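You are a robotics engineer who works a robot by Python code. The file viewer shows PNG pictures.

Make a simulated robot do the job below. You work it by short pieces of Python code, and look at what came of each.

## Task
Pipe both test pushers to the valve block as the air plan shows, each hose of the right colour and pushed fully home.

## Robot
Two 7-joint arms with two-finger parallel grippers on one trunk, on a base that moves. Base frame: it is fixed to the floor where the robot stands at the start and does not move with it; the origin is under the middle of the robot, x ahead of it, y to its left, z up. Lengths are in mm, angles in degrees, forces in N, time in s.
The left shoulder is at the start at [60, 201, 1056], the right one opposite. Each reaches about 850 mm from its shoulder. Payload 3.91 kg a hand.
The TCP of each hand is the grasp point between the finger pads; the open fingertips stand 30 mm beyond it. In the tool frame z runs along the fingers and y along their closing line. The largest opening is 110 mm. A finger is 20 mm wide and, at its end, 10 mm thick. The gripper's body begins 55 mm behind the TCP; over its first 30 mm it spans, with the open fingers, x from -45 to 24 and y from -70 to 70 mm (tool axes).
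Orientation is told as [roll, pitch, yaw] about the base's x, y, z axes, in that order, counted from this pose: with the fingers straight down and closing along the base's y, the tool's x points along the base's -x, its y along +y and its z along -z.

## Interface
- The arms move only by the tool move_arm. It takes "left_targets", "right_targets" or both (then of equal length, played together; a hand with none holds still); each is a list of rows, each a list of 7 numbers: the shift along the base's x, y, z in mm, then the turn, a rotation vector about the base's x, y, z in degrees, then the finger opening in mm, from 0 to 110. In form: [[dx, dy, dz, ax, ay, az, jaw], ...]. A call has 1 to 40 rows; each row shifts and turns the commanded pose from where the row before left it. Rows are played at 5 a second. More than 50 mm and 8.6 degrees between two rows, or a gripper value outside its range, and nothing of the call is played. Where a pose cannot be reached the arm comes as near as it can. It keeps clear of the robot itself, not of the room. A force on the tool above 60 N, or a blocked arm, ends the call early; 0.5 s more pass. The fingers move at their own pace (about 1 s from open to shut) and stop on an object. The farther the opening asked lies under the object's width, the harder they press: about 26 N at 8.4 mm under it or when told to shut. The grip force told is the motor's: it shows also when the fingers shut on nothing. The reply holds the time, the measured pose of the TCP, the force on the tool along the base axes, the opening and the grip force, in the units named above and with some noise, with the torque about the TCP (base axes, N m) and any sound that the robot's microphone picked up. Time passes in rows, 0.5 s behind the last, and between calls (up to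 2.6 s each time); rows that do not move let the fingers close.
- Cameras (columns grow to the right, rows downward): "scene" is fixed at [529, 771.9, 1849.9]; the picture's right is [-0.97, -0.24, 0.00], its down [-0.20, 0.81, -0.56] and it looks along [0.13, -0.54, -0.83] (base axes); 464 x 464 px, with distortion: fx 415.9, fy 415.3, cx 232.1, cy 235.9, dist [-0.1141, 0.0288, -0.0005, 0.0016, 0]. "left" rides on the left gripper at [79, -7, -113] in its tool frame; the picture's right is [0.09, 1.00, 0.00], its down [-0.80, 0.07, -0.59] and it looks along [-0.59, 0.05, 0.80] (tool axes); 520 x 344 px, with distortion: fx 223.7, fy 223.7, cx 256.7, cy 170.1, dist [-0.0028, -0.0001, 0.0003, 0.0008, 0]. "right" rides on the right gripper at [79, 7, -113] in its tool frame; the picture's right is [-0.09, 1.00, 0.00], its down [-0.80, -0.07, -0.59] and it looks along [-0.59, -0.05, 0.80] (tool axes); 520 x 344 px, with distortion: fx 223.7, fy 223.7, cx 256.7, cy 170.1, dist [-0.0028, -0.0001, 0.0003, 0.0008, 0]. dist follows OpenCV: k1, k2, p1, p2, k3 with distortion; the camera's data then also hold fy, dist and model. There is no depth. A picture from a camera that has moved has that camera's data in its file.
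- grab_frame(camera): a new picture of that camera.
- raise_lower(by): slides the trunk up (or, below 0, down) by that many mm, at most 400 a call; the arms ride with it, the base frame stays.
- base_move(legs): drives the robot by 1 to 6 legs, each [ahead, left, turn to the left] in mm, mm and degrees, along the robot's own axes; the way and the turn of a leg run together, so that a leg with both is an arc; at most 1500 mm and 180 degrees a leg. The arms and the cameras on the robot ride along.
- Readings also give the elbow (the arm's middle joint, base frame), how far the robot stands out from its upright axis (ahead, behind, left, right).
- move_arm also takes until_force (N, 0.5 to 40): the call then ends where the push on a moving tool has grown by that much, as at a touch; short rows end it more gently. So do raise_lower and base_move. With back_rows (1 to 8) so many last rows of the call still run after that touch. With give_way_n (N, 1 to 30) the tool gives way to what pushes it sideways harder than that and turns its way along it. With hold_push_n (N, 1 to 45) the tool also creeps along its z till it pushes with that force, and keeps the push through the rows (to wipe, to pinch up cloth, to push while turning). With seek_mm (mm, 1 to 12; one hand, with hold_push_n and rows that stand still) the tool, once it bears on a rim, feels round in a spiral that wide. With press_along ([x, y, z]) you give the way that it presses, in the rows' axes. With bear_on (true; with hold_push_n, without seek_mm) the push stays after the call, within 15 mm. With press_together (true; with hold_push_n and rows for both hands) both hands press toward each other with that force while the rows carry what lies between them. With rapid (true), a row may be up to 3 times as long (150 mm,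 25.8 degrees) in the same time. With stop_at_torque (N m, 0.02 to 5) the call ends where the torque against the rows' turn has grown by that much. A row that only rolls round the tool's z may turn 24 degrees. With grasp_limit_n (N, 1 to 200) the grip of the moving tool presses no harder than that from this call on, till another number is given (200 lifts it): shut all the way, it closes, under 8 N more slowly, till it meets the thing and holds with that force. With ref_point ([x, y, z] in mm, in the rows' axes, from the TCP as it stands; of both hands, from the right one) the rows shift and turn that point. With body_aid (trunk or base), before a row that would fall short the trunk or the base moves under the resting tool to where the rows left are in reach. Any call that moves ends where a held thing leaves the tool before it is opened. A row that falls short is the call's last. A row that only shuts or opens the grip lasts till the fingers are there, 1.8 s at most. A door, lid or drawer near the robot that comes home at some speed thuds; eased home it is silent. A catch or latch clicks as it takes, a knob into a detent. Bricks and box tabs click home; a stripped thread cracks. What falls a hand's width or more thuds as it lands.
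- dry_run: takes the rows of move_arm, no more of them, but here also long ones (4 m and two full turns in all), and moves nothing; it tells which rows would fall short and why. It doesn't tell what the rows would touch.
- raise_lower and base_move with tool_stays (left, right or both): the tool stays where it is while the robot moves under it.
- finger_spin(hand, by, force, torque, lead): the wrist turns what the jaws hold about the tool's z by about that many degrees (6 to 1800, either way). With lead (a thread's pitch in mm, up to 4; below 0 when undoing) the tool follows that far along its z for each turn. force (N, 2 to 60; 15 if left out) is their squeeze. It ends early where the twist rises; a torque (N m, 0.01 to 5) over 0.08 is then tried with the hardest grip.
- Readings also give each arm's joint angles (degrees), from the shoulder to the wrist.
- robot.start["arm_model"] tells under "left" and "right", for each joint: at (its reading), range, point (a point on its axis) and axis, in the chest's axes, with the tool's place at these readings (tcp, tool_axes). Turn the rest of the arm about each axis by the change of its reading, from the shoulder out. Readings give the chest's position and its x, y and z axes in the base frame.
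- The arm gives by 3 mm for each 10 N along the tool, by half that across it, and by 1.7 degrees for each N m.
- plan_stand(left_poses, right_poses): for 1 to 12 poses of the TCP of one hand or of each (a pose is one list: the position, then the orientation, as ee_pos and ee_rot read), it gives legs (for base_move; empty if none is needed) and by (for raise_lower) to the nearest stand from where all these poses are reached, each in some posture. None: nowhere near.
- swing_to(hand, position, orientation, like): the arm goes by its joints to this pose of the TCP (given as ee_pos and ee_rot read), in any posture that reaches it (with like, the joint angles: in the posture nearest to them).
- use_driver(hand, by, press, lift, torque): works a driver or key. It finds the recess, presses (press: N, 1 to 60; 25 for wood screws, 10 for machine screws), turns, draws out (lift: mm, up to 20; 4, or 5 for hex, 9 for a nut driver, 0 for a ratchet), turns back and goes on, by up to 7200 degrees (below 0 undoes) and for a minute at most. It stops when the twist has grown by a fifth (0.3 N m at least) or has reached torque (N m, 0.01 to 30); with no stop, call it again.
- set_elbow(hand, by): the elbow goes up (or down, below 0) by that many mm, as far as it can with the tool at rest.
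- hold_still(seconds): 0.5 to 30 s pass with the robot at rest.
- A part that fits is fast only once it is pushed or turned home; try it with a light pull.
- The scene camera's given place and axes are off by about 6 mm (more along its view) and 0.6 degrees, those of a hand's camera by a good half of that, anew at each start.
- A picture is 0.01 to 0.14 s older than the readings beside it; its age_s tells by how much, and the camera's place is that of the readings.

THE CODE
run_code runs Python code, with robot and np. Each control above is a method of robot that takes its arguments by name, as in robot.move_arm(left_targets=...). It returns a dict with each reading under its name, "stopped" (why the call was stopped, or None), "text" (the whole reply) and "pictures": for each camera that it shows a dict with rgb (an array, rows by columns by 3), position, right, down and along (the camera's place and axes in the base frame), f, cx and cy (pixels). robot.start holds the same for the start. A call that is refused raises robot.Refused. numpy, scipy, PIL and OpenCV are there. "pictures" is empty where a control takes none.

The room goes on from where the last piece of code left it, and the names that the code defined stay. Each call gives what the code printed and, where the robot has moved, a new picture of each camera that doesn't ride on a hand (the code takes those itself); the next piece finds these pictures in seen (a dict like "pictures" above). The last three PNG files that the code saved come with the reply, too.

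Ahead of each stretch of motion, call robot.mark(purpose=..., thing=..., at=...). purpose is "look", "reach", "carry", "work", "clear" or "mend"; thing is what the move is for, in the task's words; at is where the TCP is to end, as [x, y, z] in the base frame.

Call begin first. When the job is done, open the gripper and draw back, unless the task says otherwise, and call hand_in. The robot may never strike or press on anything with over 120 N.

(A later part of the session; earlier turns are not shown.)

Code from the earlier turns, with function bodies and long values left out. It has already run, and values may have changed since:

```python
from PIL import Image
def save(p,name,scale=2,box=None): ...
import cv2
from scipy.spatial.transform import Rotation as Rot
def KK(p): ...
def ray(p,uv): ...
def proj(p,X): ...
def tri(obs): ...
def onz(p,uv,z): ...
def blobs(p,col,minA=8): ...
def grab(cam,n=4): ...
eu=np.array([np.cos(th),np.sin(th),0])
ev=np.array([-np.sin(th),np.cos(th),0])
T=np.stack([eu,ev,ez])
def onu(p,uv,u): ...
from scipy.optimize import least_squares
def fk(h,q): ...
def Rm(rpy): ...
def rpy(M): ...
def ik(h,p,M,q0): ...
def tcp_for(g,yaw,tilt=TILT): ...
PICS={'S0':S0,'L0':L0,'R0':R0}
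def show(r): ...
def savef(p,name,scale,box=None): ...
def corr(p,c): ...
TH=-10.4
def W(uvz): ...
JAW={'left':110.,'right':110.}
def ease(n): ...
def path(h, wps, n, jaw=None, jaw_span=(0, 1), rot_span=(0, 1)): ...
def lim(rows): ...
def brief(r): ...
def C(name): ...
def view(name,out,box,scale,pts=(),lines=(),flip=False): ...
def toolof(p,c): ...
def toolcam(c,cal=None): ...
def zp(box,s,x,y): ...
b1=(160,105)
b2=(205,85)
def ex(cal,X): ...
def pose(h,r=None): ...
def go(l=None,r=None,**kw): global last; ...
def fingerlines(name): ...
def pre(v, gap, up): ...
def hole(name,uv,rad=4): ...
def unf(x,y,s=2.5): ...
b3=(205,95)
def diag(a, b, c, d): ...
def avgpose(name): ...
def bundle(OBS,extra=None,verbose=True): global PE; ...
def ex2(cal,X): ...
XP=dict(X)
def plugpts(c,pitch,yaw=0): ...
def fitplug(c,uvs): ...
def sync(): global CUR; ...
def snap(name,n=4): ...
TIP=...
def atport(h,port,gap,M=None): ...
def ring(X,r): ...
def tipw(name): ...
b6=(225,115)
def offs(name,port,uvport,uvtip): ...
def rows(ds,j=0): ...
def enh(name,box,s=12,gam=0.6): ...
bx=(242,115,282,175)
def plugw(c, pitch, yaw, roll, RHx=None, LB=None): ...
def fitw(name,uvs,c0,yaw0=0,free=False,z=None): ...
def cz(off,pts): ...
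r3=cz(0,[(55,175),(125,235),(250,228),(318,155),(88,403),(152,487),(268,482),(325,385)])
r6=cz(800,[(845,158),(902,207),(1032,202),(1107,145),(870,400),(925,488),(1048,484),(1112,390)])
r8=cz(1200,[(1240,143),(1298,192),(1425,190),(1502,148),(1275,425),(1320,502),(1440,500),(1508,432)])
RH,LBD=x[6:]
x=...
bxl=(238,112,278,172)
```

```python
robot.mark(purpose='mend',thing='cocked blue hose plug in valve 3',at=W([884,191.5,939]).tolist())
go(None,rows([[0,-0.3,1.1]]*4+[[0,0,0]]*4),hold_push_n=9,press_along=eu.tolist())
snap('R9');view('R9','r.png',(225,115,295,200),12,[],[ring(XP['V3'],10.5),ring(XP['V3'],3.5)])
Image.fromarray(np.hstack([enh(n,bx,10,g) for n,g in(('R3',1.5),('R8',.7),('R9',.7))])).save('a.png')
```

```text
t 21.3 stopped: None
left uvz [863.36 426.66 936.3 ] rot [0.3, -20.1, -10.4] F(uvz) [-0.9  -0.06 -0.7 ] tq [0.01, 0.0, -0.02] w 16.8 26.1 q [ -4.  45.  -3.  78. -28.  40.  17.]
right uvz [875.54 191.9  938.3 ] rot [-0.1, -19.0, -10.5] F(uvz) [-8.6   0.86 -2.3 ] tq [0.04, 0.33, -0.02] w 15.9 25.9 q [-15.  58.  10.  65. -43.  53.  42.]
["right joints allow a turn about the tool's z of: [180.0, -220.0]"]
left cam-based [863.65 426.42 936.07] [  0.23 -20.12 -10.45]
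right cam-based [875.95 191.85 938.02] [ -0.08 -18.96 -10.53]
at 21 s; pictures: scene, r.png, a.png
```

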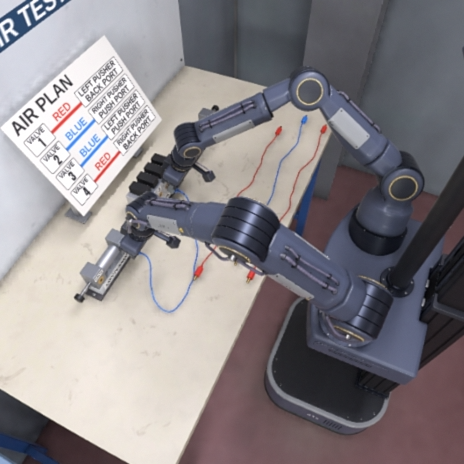

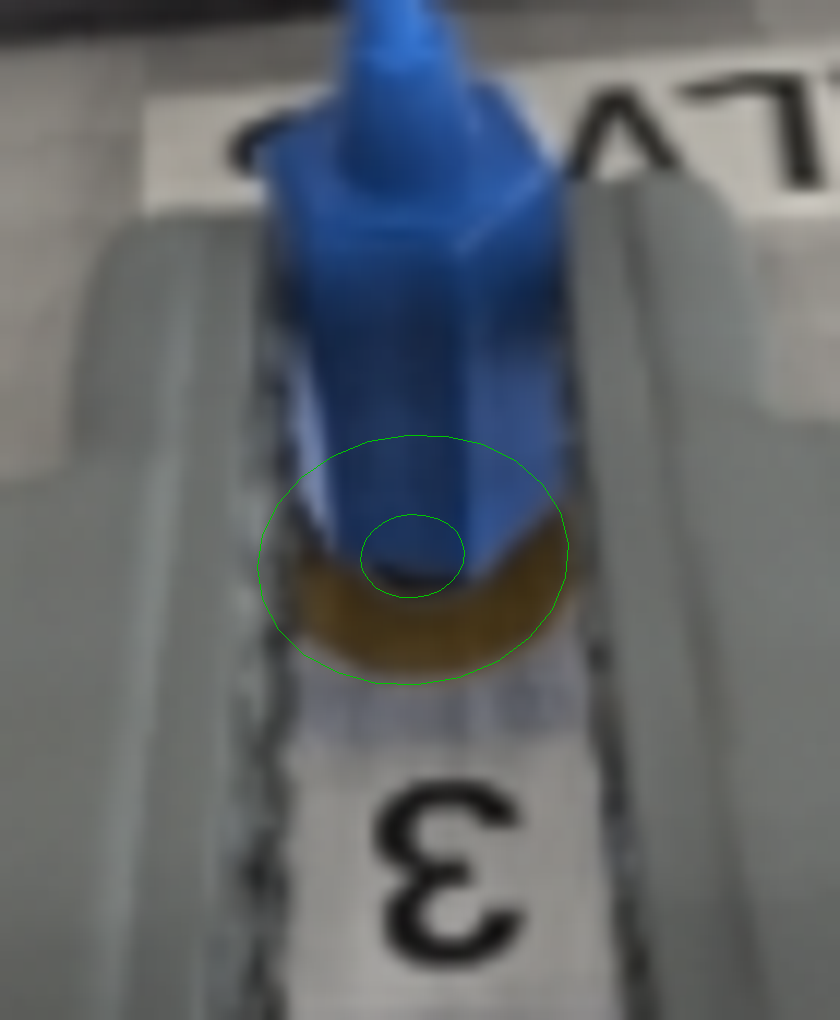

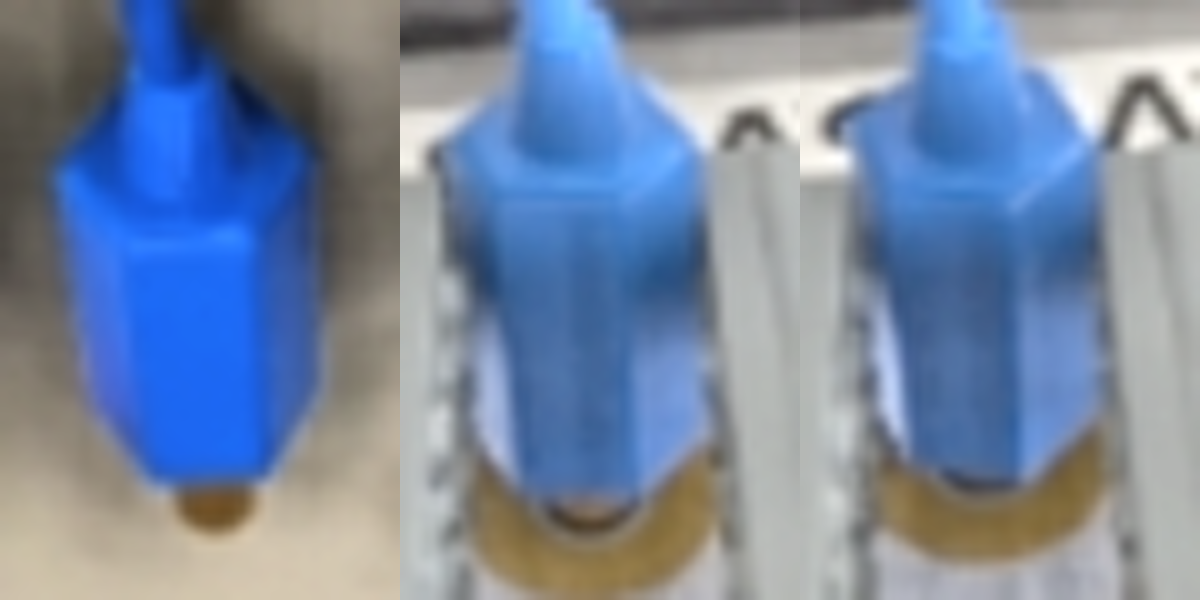

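```python
RH,LBD=8.66,26.3
r9=cz(800,[(850,122),(890,195),(1015,207),(1097,150),(873,405),(905,465),(1022,485),(1103,415)])
fitw('R9',r9,W([884,190,908]));fitw('R8',r8,W([884,190,908]))
# nipple length from the pictures on the table
for n,uv,c,sgn in(('R3',zp(bx,10,215,533),W([739.39,128.26,857.3]),-1),('R2',zp(b2,12,667,722),XP['b2a'],-1)):
    for dz in(3.5,2.5):print(n,(T@(onz(C(n),uv,857.3+dz)-c))[1]*sgn-LBD/2)
for n,c,uv in(('R1',XP['b2a'],zp(b1,6,702,240)),('R1',XP['r1b'],zp((365,25),10,743,158)),('R1',XP['b1b'],zp((365,25),10,408,522))):print(abs((T@(onz(C(n),uv,857.3)-c))[1])-LBD/2)
```

```text
R9 c [886.69 191.34 908.23] pitch,yaw,roll [ 7.71 -2.7  12.56] cost 5.3 tip [913.41 190.08 911.85] tool [-0.47 -0.44 31.67]
R8 c [885.77 191.6  907.  ] pitch,yaw,roll [12.2  -1.97  6.49] cost 9.0 tip [912.14 190.69 912.7 ] tool [-0.21 -0.3  29.19]
R3 13.212252446279193
R3 14.690710540235346
R2 14.61193116331865
R2 15.81897039160902
17.050848018627953
16.698095671743268
15.649157186722084
at 21 s; pictures: none, as the robot has not moved
```

```python
def about(h,P,rv,n,shift=(0,0,0),j=0):
    p,M=pose(h);out=[]
    for i in range(n):
        Rr=Rot.from_rotvec(np.array(rv)/n,degrees=True);p2=P+Rr.apply(p-P)
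        out.append([*map(float,p2-p+W(shift)/n),*map(float,np.array(rv)/n),j]);p=p2
    return out
Ptip=XP['V3']+eu*3+ev*1
go(None,about('right',Ptip,ev*6.5,5,(0,0,-0.5))+rows([[0,0,0]]*4),hold_push_n=10,press_along=eu.tolist())
snap('R10');view('R10','r.png',(225,115,295,200),12,[],[ring(XP['V3'],10.5),ring(XP['V3'],3.5)])
Image.fromarray(np.hstack([enh(n,bx,10,g) for n,g in(('R3',1.5),('R9',.7),('R10',.7))])).save('a.png')
```

```text
t 23.3 stopped: None
left uvz [863.34 426.76 936.2 ] rot [0.3, -20.1, -10.4] F(uvz) [0.54 0.4  0.  ] tq [0.0, 0.02, -0.05] w 16.8 26.4 q [ -4.  45.  -3.  78. -28.  40.  17.]
right uvz [879.94 192.31 943.5 ] rot [-0.1, -12.6, -10.5] F(uvz) [-7.87  1.91  0.1 ] tq [0.08, 0.19, 0.03] w 15.8 26.1 q [-14.  62.  12.  55. -39.  63.  36.]
["right joints allow a turn about the tool's z of: [170.0, -210.0]"]
left cam-based [863.63 426.52 935.96] [  0.23 -20.12 -10.45]
right cam-based [880.36 192.07 942.97] [ -0.1  -12.61 -10.48]
at 23 s; pictures: scene, r.png, a.png
```

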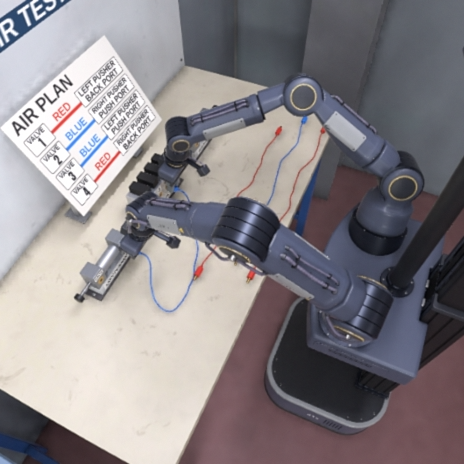

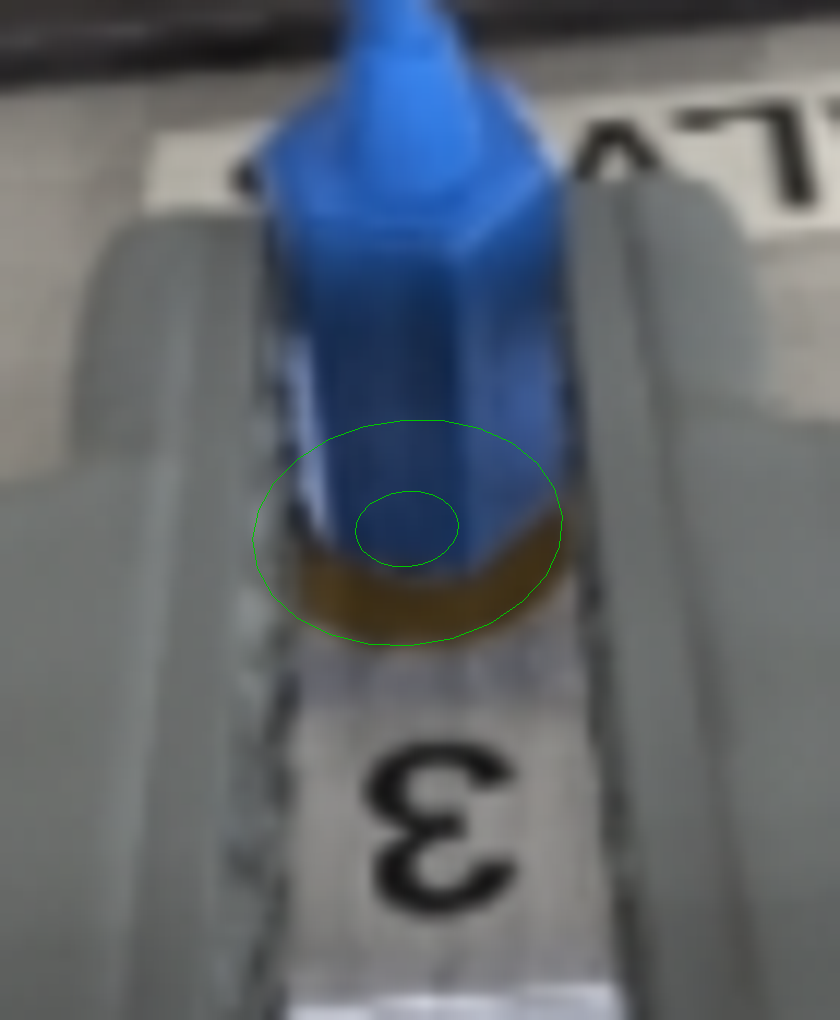

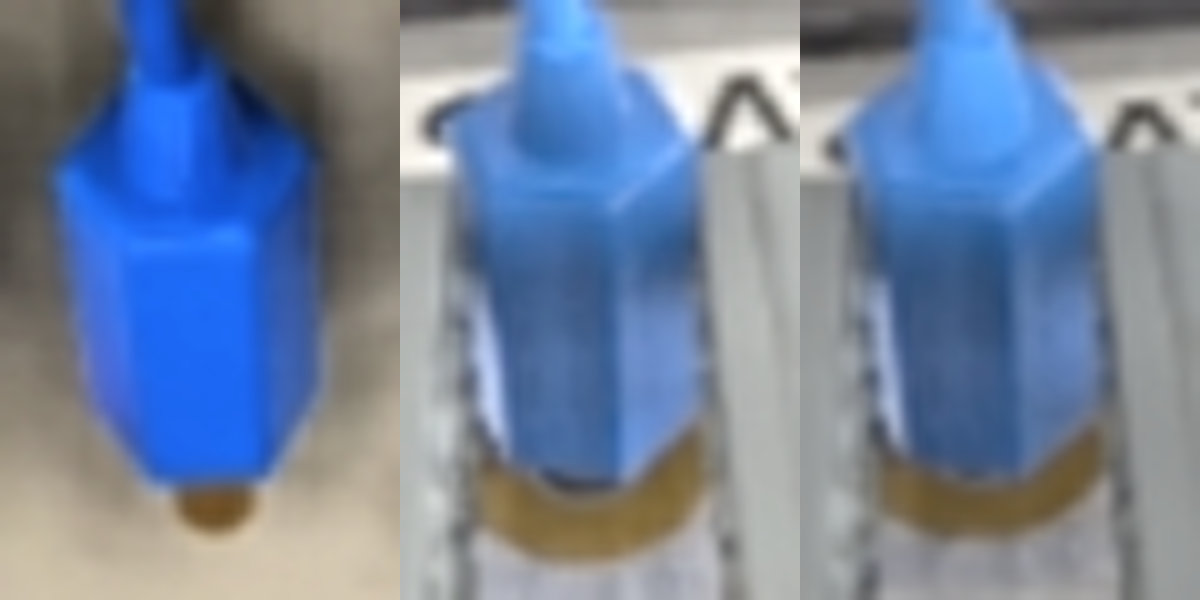

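```python
r10=cz(800,[(850,122),(888,193),(1010,207),(1097,152),(873,405),(905,462),(1020,480),(1103,412)])
fitw('R10',r10,W([884,190,908]))
robot.mark(purpose='work',thing='blue hose plug into valve 3',at=W([888,192,943]).tolist())
go(None,rows([[0,0.3,0.2]]*2+[[0,0,0]]*5),hold_push_n=18,press_along=eu.tolist())
snap('R11');view('R11','r.png',(225,115,295,200),12,[],[ring(XP['V3'],10.5),ring(XP['V3'],3.5)])
Image.fromarray(np.hstack([enh(n,bx,10,g) for n,g in(('R3',1.5),('R10',.7),('R11',.7))])).save('a.png')
```

```text
R10 c [888.64 191.48 911.03] pitch,yaw,roll [ 1.38 -2.41 12.86] cost 7.6 tip [915.61 190.34 911.68] tool [-1.11 -0.52 32.98]
t 25.0 stopped: None
left uvz [863.18 426.53 936.4 ] rot [0.3, -20.1, -10.4] F(uvz) [ 0.21 -0.57 -1.  ] tq [0.01, 0.01, -0.01] w 16.8 25.9 q [ -4.  45.  -3.  78. -28.  40.  17.]
right uvz [884.44 192.72 944.1 ] rot [-0.3, -12.2, -10.6] F(uvz) [-15.15  -0.54  -0.1 ] tq [0.04, 0.38, 0.01] w 15.7 26.4 q [-14.  63.  12.  53. -38.  65.  35.]
["right joints allow a turn about the tool's z of: [160.0, -210.0]", 'heard: snap']
left cam-based [863.43 426.28 936.18] [  0.23 -20.13 -10.45]
right cam-based [885.26 192.17 943.59] [ -0.29 -12.19 -10.58]
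at 25 s; pictures: scene, r.png, a.png
```

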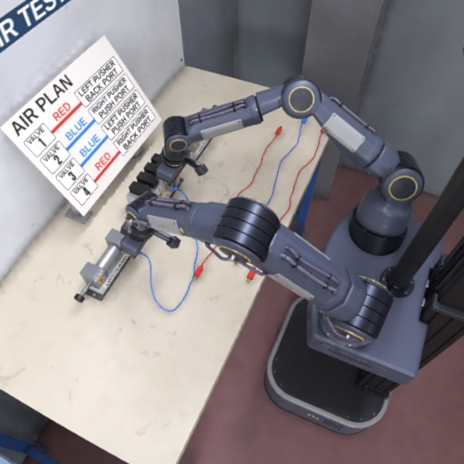

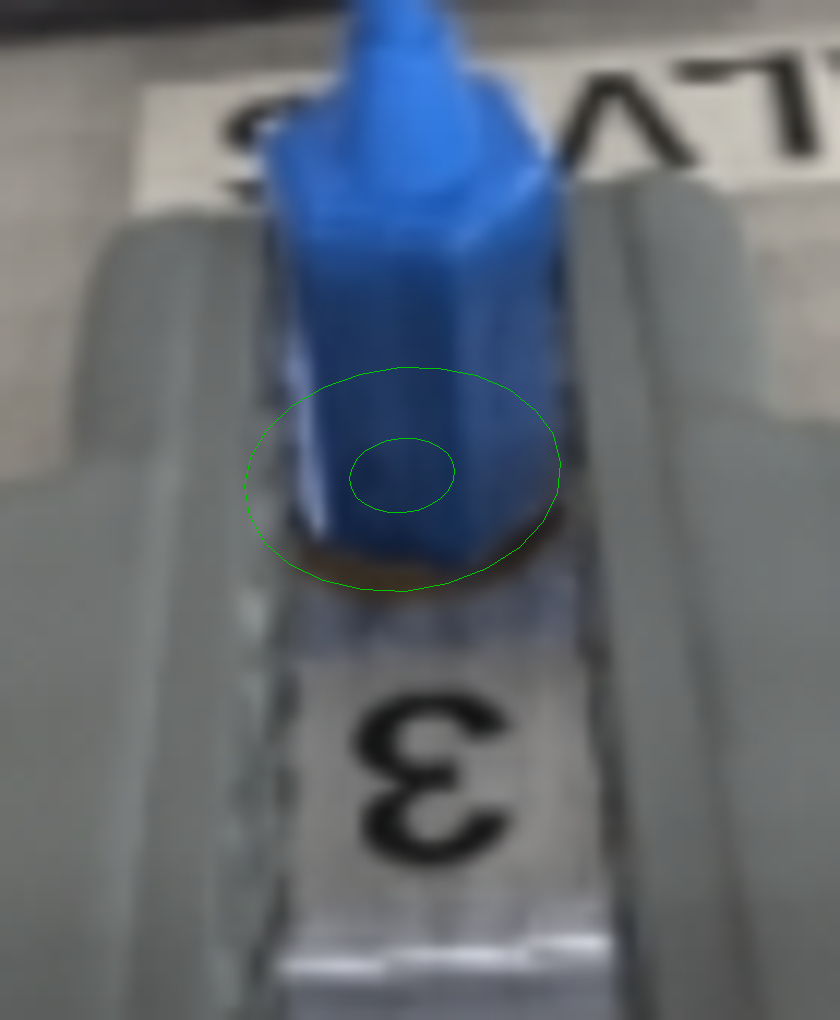

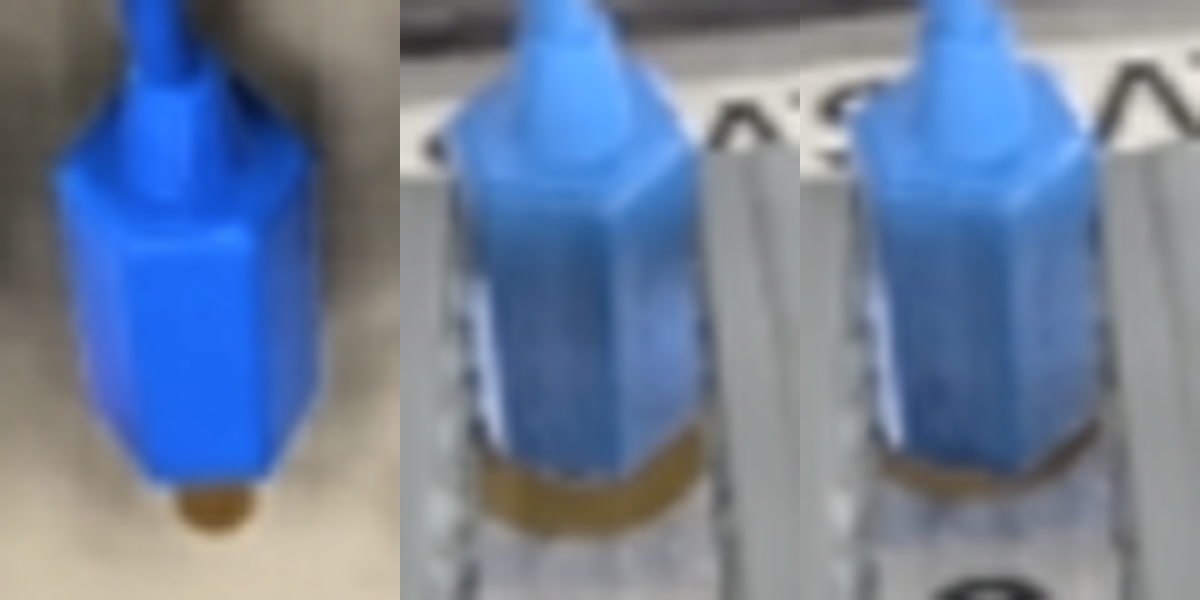

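```python
go(None,rows([[0,0,0]]*4),hold_push_n=18,press_along=eu.tolist())
snap('R12')
go(None,rows([[-1.0,0,0]]*3+[[0,0,0]]*2))
snap('R13')
Image.fromarray(np.hstack([enh(n,bx,10,g) for n,g in(('R11',.7),('R12',.7),('R13',.7))])).save('a.png')
```

```text
t 26.0 stopped: None
left uvz [862.97 426.59 936.5 ] rot [0.3, -20.1, -10.4] F(uvz) [ 0.15 -0.28 -0.3 ] tq [0.02, 0.03, -0.01] w 16.7 26.1 q [ -4.  45.  -3.  78. -28.  40.  17.]
right uvz [884.64 192.76 944.2 ] rot [-0.2, -11.8, -10.3] F(uvz) [-18.24  -1.42  -0.3 ] tq [-0.01, 0.46, 0.03] w 15.7 25.9 q [-14.  64.  12.  52. -38.  65.  34.]
["right joints allow a turn about the tool's z of: [160.0, -210.0]"]
left cam-based [863.22 426.34 936.23] [  0.23 -20.13 -10.45]
right cam-based [885.47 192.69 943.63] [ -0.22 -11.81 -10.38]
t 27.1 stopped: None
left uvz [863.48 426.58 936.3 ] rot [0.3, -20.1, -10.4] F(uvz) [-0.68 -0.73 -0.4 ] tq [-0.02, -0.03, 0.01] w 16.7 25.7 q [ -4.  45.  -3.  78. -28.  40.  17.]
right uvz [884.46 192.63 943.8 ] rot [-0.3, -12.4, -10.4] F(uvz) [-9.6  -0.34 -1.3 ] tq [0.0, 0.28, 0.01] w 15.7 26.2 q [-14.  63.  12.  53. -38.  64.  34.]
["right joints allow a turn about the tool's z of: [160.0, -210.0]"]
left cam-based [863.72 426.33 936.07] [  0.23 -20.12 -10.45]
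right cam-based [885.04 191.91 943.36] [ -0.34 -12.41 -10.35]
at 27 s; pictures: scene, a.png
```

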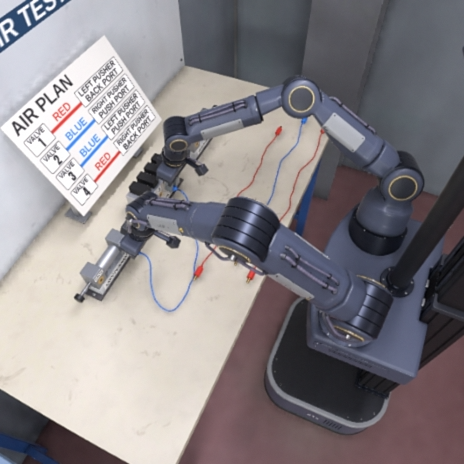

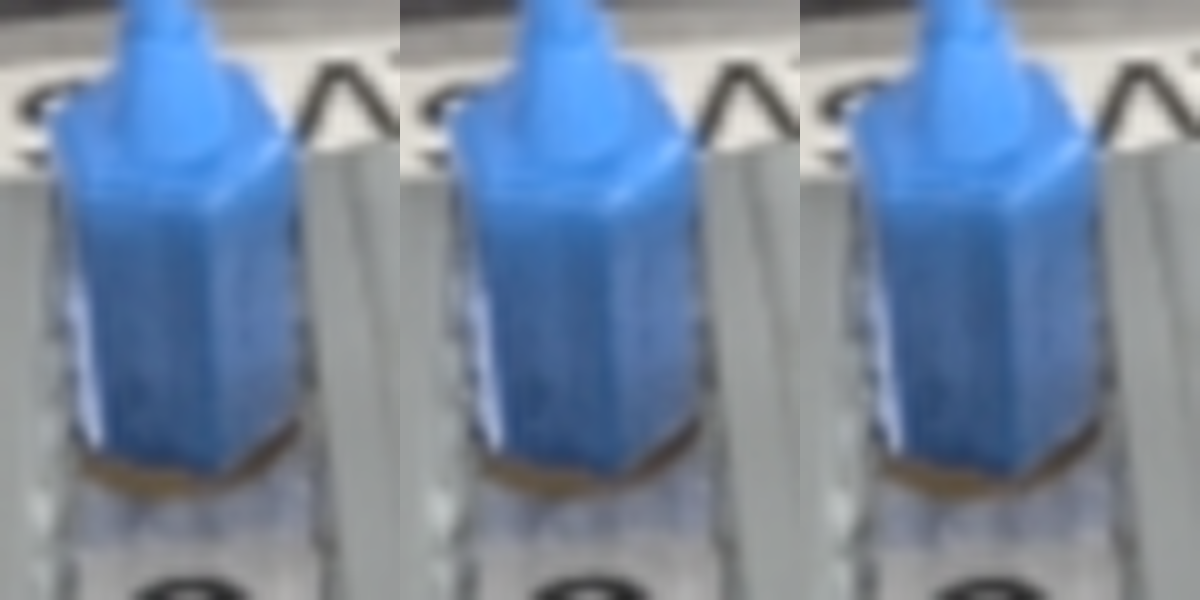

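```python
robot.mark(purpose='work',thing='blue hose plugs: pull test at valve 3, line up at left pusher push port',at=W([867,426,939]).tolist())
p,M=pose('left');tipL=p+M@TIP['left']
print(T@tipL)
go(about('left',tipL,ev*3.5,3,(3.0,-0.2,0.9))+rows([[0,0,0]]*2),rows([[-1.8,0,0]]*3+[[0,0,0]]*2))
snap('R14');snap('L14')
Image.fromarray(np.hstack([enh('R13',bx,10,.7),enh('R14',bx,10,.7)])).save('a.png')
view('L14','l.png',(225,115,295,200),12,[tipw('L14')],[ring(XP['LP'],10.5),ring(XP['LP'],3.5)])
```

```text
[901.33 426.65 909.07]
t 28.4 stopped: None
left uvz [867.49 426.91 937.6 ] rot [0.3, -16.5, -10.6] F(uvz) [0.16 0.23 0.3 ] tq [0.01, 0.01, 0.03] w 16.7 26.2 q [ -4.  47.  -2.  74. -26.  46.  15.]
right uvz [883.97 192.54 943.9 ] rot [-0.3, -13.2, -10.4] F(uvz) [-1.18  0.9  -3.3 ] tq [0.0, 0.07, 0.04] w 15.4 26.1 q [-14.  62.  12.  55. -39.  63.  36.]
["left joints allow a turn about the tool's z of: [200.0, -200.0]", "right joints allow a turn about the tool's z of: [170.0, -210.0]"]
left cam-based [867.8  426.31 937.83] [  0.27 -16.56 -10.59]
right cam-based [884.47 191.75 942.44] [ -0.31 -13.22 -10.38]
at 28 s; pictures: scene, a.png, l.png
```

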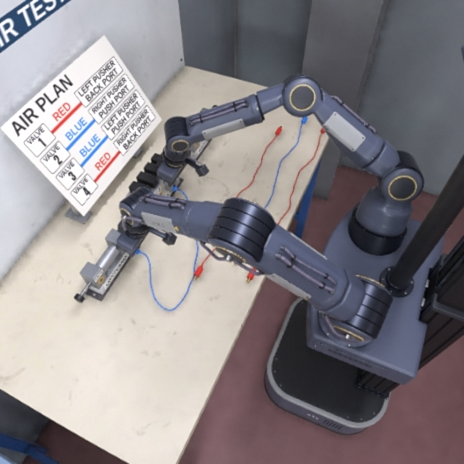

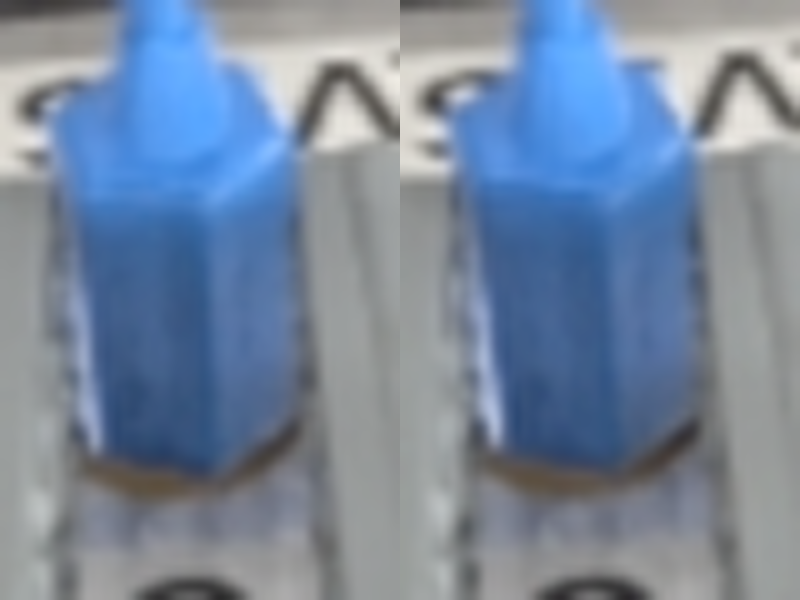

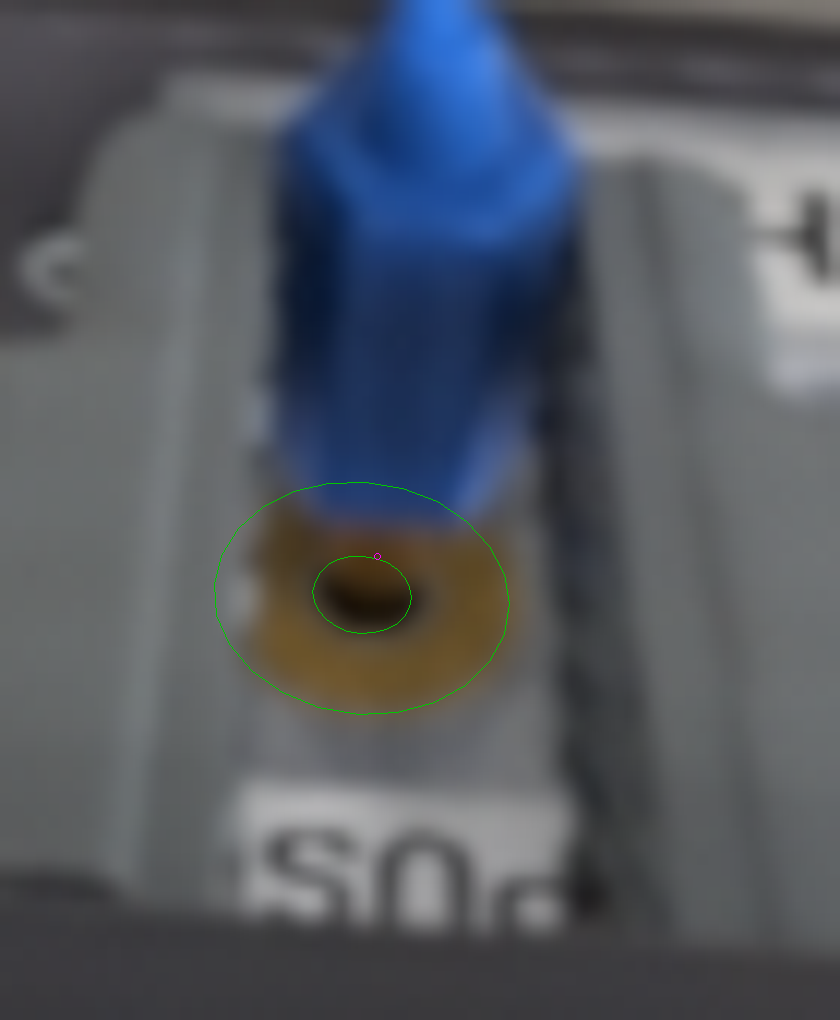

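```python
robot.mark(purpose='work',thing='pull test of the blue plug in valve 3',at=W([883,192,943]).tolist())
go(None,rows([[-2,0,-0.6]]*2+[[0,0,0]]*2))
snap('R15')
robot.mark(purpose='work',thing='blue hose plug into left pusher push port',at=W([885,426.5,938]).tolist())
go(rows([[0,0,0]]*3+[[0,0,0.3]]*2+[[0,0,0]]*3),None,hold_push_n=9,press_along=eu.tolist())
snap('L15')
Image.fromarray(np.hstack([enh('R14',bx,10,.7),enh('R15',bx,10,.7),enh('L14',bxl,10,.6),enh('L15',bxl,10,.6)])).save('a.png')
view('L15','l.png',(225,115,295,200),12,[tipw('L15')],[ring(XP['LP'],10.5),ring(XP['LP'],3.5)])
```

```text
t 29.2 stopped: None
left uvz [868.13 426.72 936.9 ] rot [0.3, -16.6, -10.6] F(uvz) [ 0.01  0.51 -0.5 ] tq [-0.01, -0.02, -0.02] w 16.7 25.8 q [ -4.  46.  -2.  74. -26.  46.  15.]
right uvz [883.43 192.13 942.1 ] rot [-0.1, -14.0, -10.4] F(uvz) [ 9.9  0.9 -2. ] tq [-0.01, -0.24, 0.08] w 15.3 25.6 q [-14.  61.  12.  57. -39.  61.  36.]
["right joints allow a turn about the tool's z of: [170.0, -210.0]"]
left cam-based [868.36 426.36 937.39] [  0.27 -16.61 -10.58]
right cam-based [883.93 192.28 941.91] [ -0.05 -14.06 -10.44]
t 31.0 stopped: None
left uvz [869.3  426.43 939.2 ] rot [0.2, -16.3, -10.6] F(uvz) [-8.71 -0.18  5.  ] tq [0.02, 0.13, -0.03] w 16.7 26.3 q [ -4.  47.  -2.  72. -26.  47.  15.]
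right uvz [883.43 192.13 943.6 ] rot [0.3, -14.3, -10.6] F(uvz) [ 9.15  1.68 -3.3 ] tq [-0.02, -0.25, 0.06] w 15.2 25.9 q [-14.  61.  12.  57. -39.  61.  36.]
["left joints allow a turn about the tool's z of: [200.0, -200.0]"]
left cam-based [869.75 425.93 940.01] [  0.25 -16.31 -10.56]
right cam-based [883.88 191.61 943.15] [  0.29 -14.24 -10.6 ]
at 31 s; pictures: scene, a.png, l.png
```

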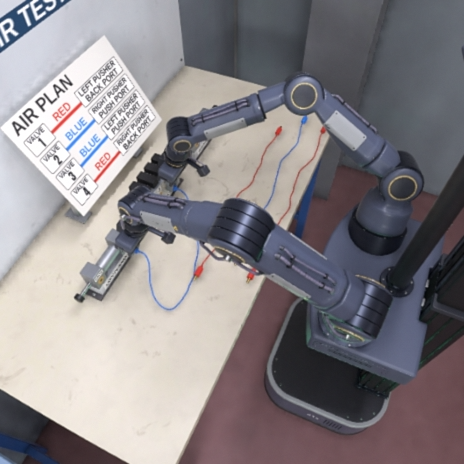

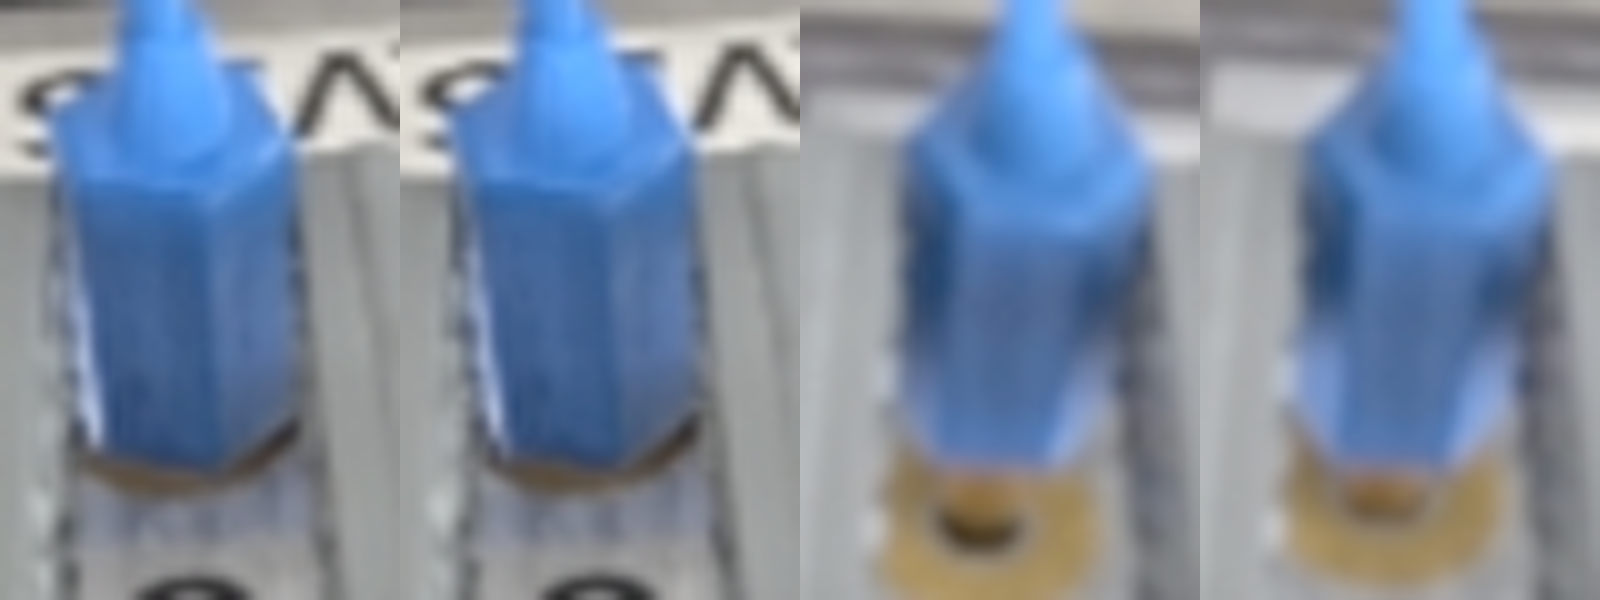

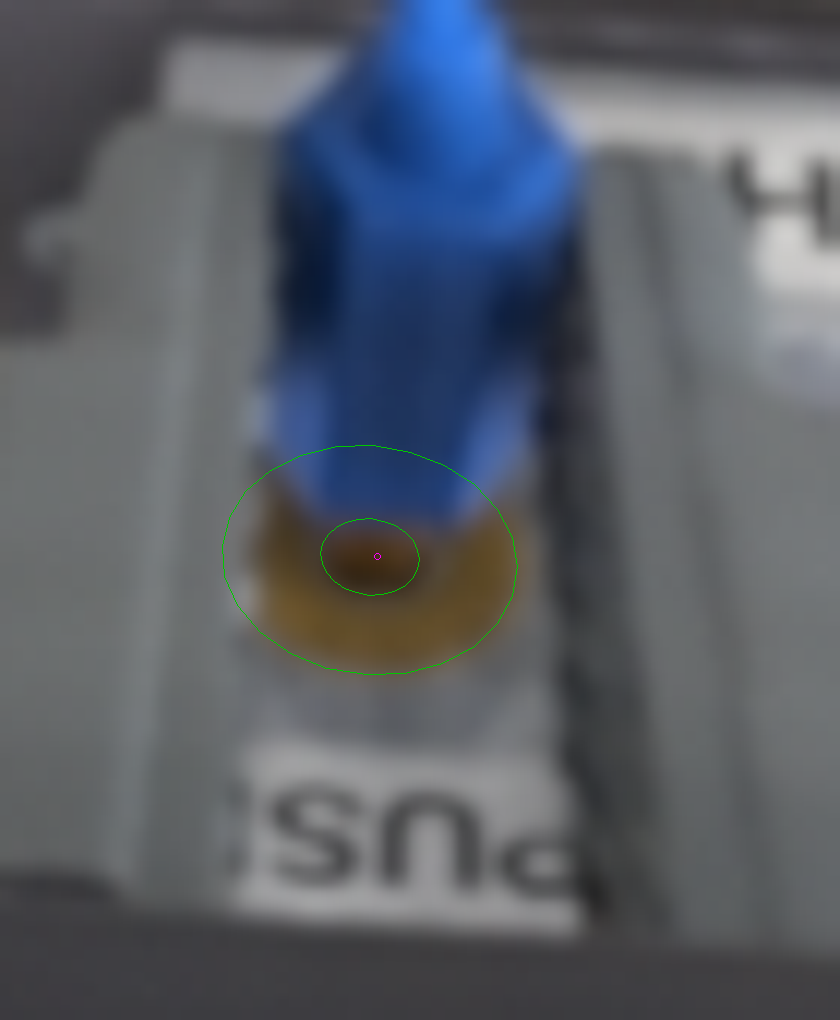

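```python
TILT=10
ML=Rm([0,-TILT,TH+90]);MR=Rm([0,-TILT,TH-90]);MP=Rm([0,-TILT,TH])
ZG=884.2;FW=6.0
def graspat(c,h):
    f=ev if h=='left' else -ev
    g=np.array(c)-f*FW;g[2]=ZG;return g
def hover(c,h,d=40):
    M=ML if h=='left' else MR
    return graspat(c,h)-M[:,2]*d
p,M=pose('right');pr=hover(XP['r2a'],'right')
JAW['right']=32
r=[[0,0,0,0,0,0,32]]+path('right',[p-M[:,2]*110,W([740,-120,1040]),pr-MR[:,2]*50,(pr,MR)],17,32,rot_span=(0.15,1))
print(lim(r));d=robot.dry_run(right_targets=r);print(d['text'])
if 'every row' in d['text']:
    robot.mark(purpose='reach',thing='red hose, right plug',at=pr.tolist())
    go(None,r)
    robot.mark(purpose='work',thing='blue hose plug into left pusher push port',at=W([882,426.3,941]).tolist())
    go(rows([[0,0,0.8]]*3+[[0,0,0]]*5),None,hold_push_n=9,press_along=eu.tolist())
    snap('L16');snap('R16')
    Image.fromarray(np.hstack([enh('L3',bxl,10,1.2),enh('L15',bxl,10,.6),enh('L16',bxl,10,.6)])).save('a.png')
    savef(PICS['R16'],'r.png',2)
```

```text
(np.float64(38.6), np.float64(8.1))
every row is in reach
t 36.4 stopped: None
left uvz [872.68 425.73 940.3 ] rot [0.5, -16.7, -10.6] F(uvz) [-1.97 -0.36  2.1 ] tq [0.03, -0.08, 0.01] w 16.7 26.0 q [ -4.  47.  -2.  72. -26.  47.  15.]
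right uvz [ 699.14 -216.35  922.6 ] rot [-0.1, -9.3, -100.5] F(uvz) [-0.33  1.26  0.4 ] tq [0.0, 0.01, 0.0] w 32.0 0.1 q [ 12.  30. -14.  91. -26.  50.  82.]
["right joints allow a turn about the tool's z of: [150.0, -270.0]"]
left cam-based [872.92 425.74 939.6 ] [  0.49 -16.69 -10.56]
right cam-based [ 699.1  -216.59  921.99] [  -0.16   -9.25 -100.5 ]
t 38.2 stopped: None
left uvz [876.75 426.27 940.  ] rot [0.4, -15.9, -10.6] F(uvz) [-6.8   0.48 -0.4 ] tq [0.08, 0.21, 0.03] w 16.7 25.6 q [ -4.  48.  -2.  70. -26.  49.  14.]
right uvz [ 698.71 -215.1   922.6 ] rot [-0.1, -9.3, -100.3] F(uvz) [-0.03 -0.41  0.1 ] tq [0.02, 0.0, 0.04] w 32.0 0.1 q [ 12.  30. -14.  91. -26.  50.  82.]
["left joints allow a turn about the tool's z of: [200.0, -200.0]"]
left cam-based [876.86 426.1  939.95] [  0.47 -15.94 -10.59]
right cam-based [ 698.16 -215.53  922.05] [  -0.14   -9.29 -100.34]
at 38 s; pictures: scene, a.png, r.png
```

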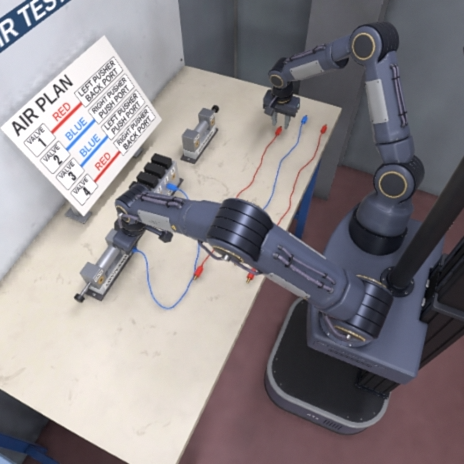

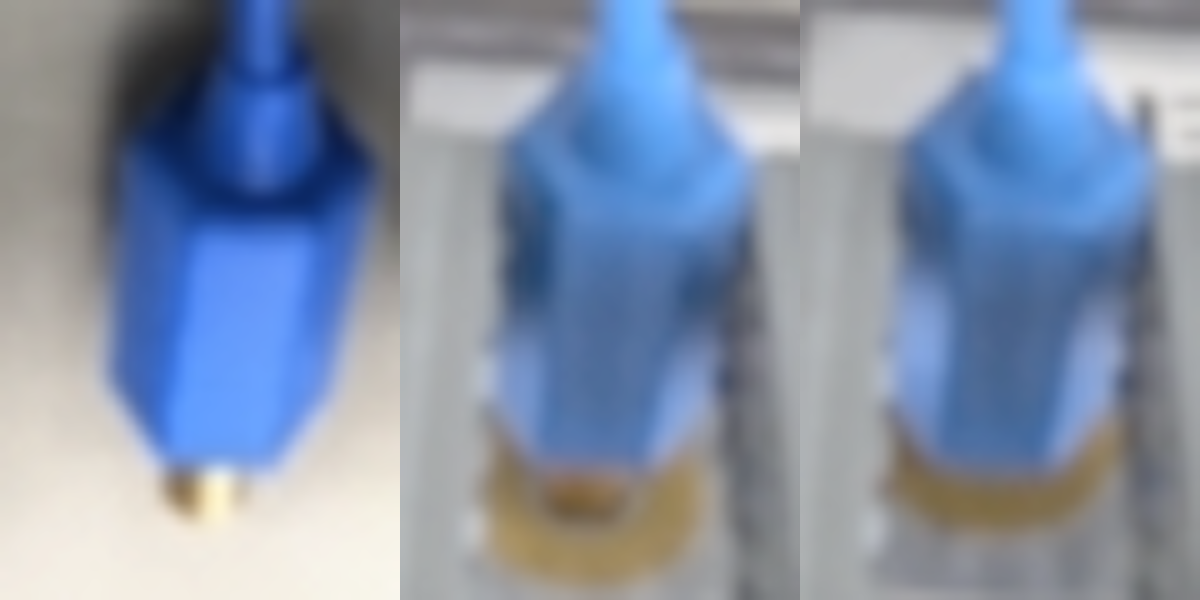

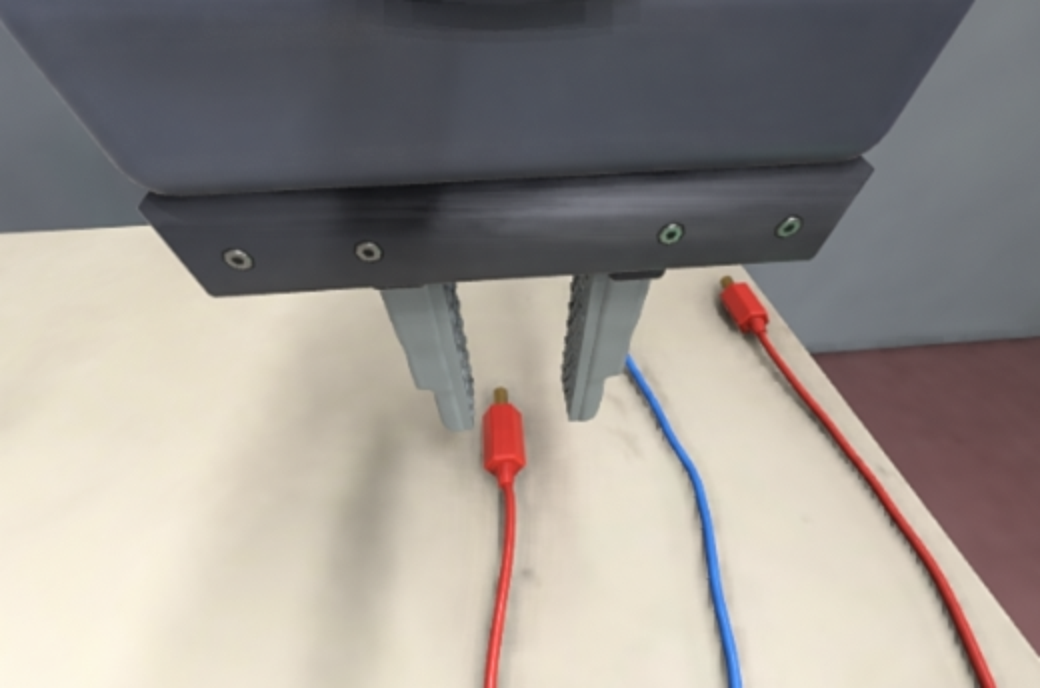

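```python
go(rows([[0,0,0.3]]*2+[[0,0,0]]*6),None,hold_push_n=18,press_along=eu.tolist())
snap('L17')
Image.fromarray(np.hstack([enh('L16',bxl,10,.6),enh('L17',bxl,10,.6)])).save('a.png')
```

```text
t 40.0 stopped: None
left uvz [882.09 427.66 939.7 ] rot [0.4, -15.8, -10.7] F(uvz) [-12.92   0.07  -0.3 ] tq [0.05, 0.24, -0.01] w 16.7 25.5 q [ -3.  49.  -2.  68. -25.  50.  13.]
right uvz [ 698.63 -215.22  922.6 ] rot [-0.1, -9.3, -100.3] F(uvz) [-0.51 -1.11  0.7 ] tq [-0.03, -0.02, 0.04] w 32.0 0.0 q [ 12.  30. -14.  91. -26.  50.  82.]
["left joints allow a turn about the tool's z of: [200.0, -200.0]", 'heard: snap']
left cam-based [882.75 426.26 940.49] [  0.41 -15.73 -10.69]
right cam-based [ 698.09 -215.69  921.99] [  -0.14   -9.29 -100.35]
at 40 s; pictures: scene, a.png
```

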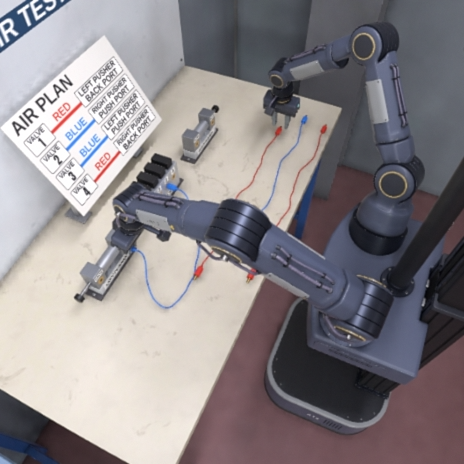

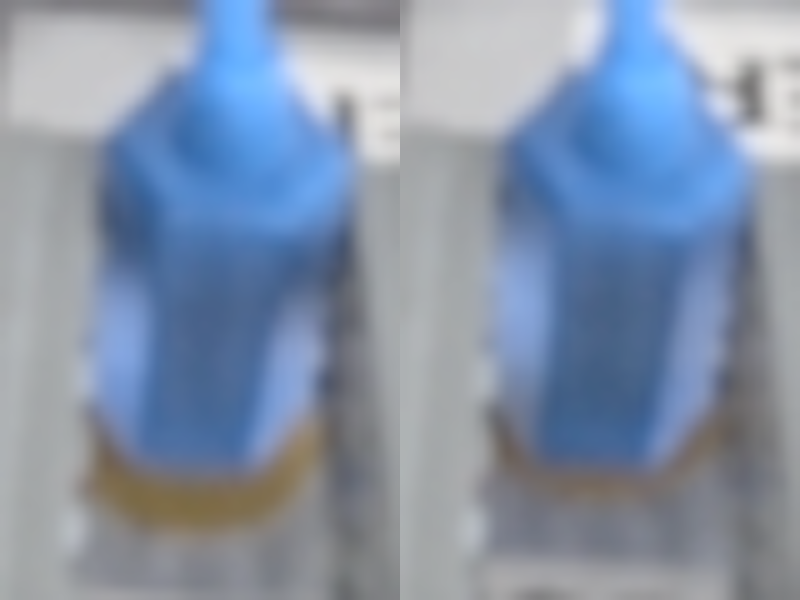

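```python
robot.mark(purpose='work',thing='pull test of the blue plug in the left pusher push port',at=W([881,426.5,940]).tolist())
go(rows([[-2.3,0,-0.2]]*4+[[0,0,0]]*2),None)
snap('L18');S18=snap('S18',6)
Image.fromarray(np.hstack([enh('L17',bxl,10,.6),enh('L18',bxl,10,.6)])).save('a.png')
save(S18,'b.png',6,(100,170,290,330))
view('R16','r.png',(215,85,315,165),12,[XP['r2a']],fingerlines('R16'))
```

```text
t 41.3 stopped: None
left uvz [881.76 427.8  939.2 ] rot [0.2, -16.8, -10.6] F(uvz) [ 9.73  0.16 -4.7 ] tq [-0.04, -0.14, 0.01] w 16.7 26.0 q [ -4.  48.  -2.  70. -25.  48.  14.]
right uvz [ 698.59 -215.02  922.  ] rot [-0.3, -9.3, -100.4] F(uvz) [-0.03 -0.41  0.3 ] tq [0.01, 0.04, 0.01] w 32.0 0.1 q [ 12.  30. -14.  91. -26.  50.  82.]
["left joints allow a turn about the tool's z of: [200.0, -200.0]"]
left cam-based [881.6  426.8  939.87] [  0.17 -16.76 -10.56]
right cam-based [ 698.8  -215.35  922.09] [  -0.25   -9.29 -100.4 ]
at 41 s; pictures: scene, a.png, b.png, r.png
```

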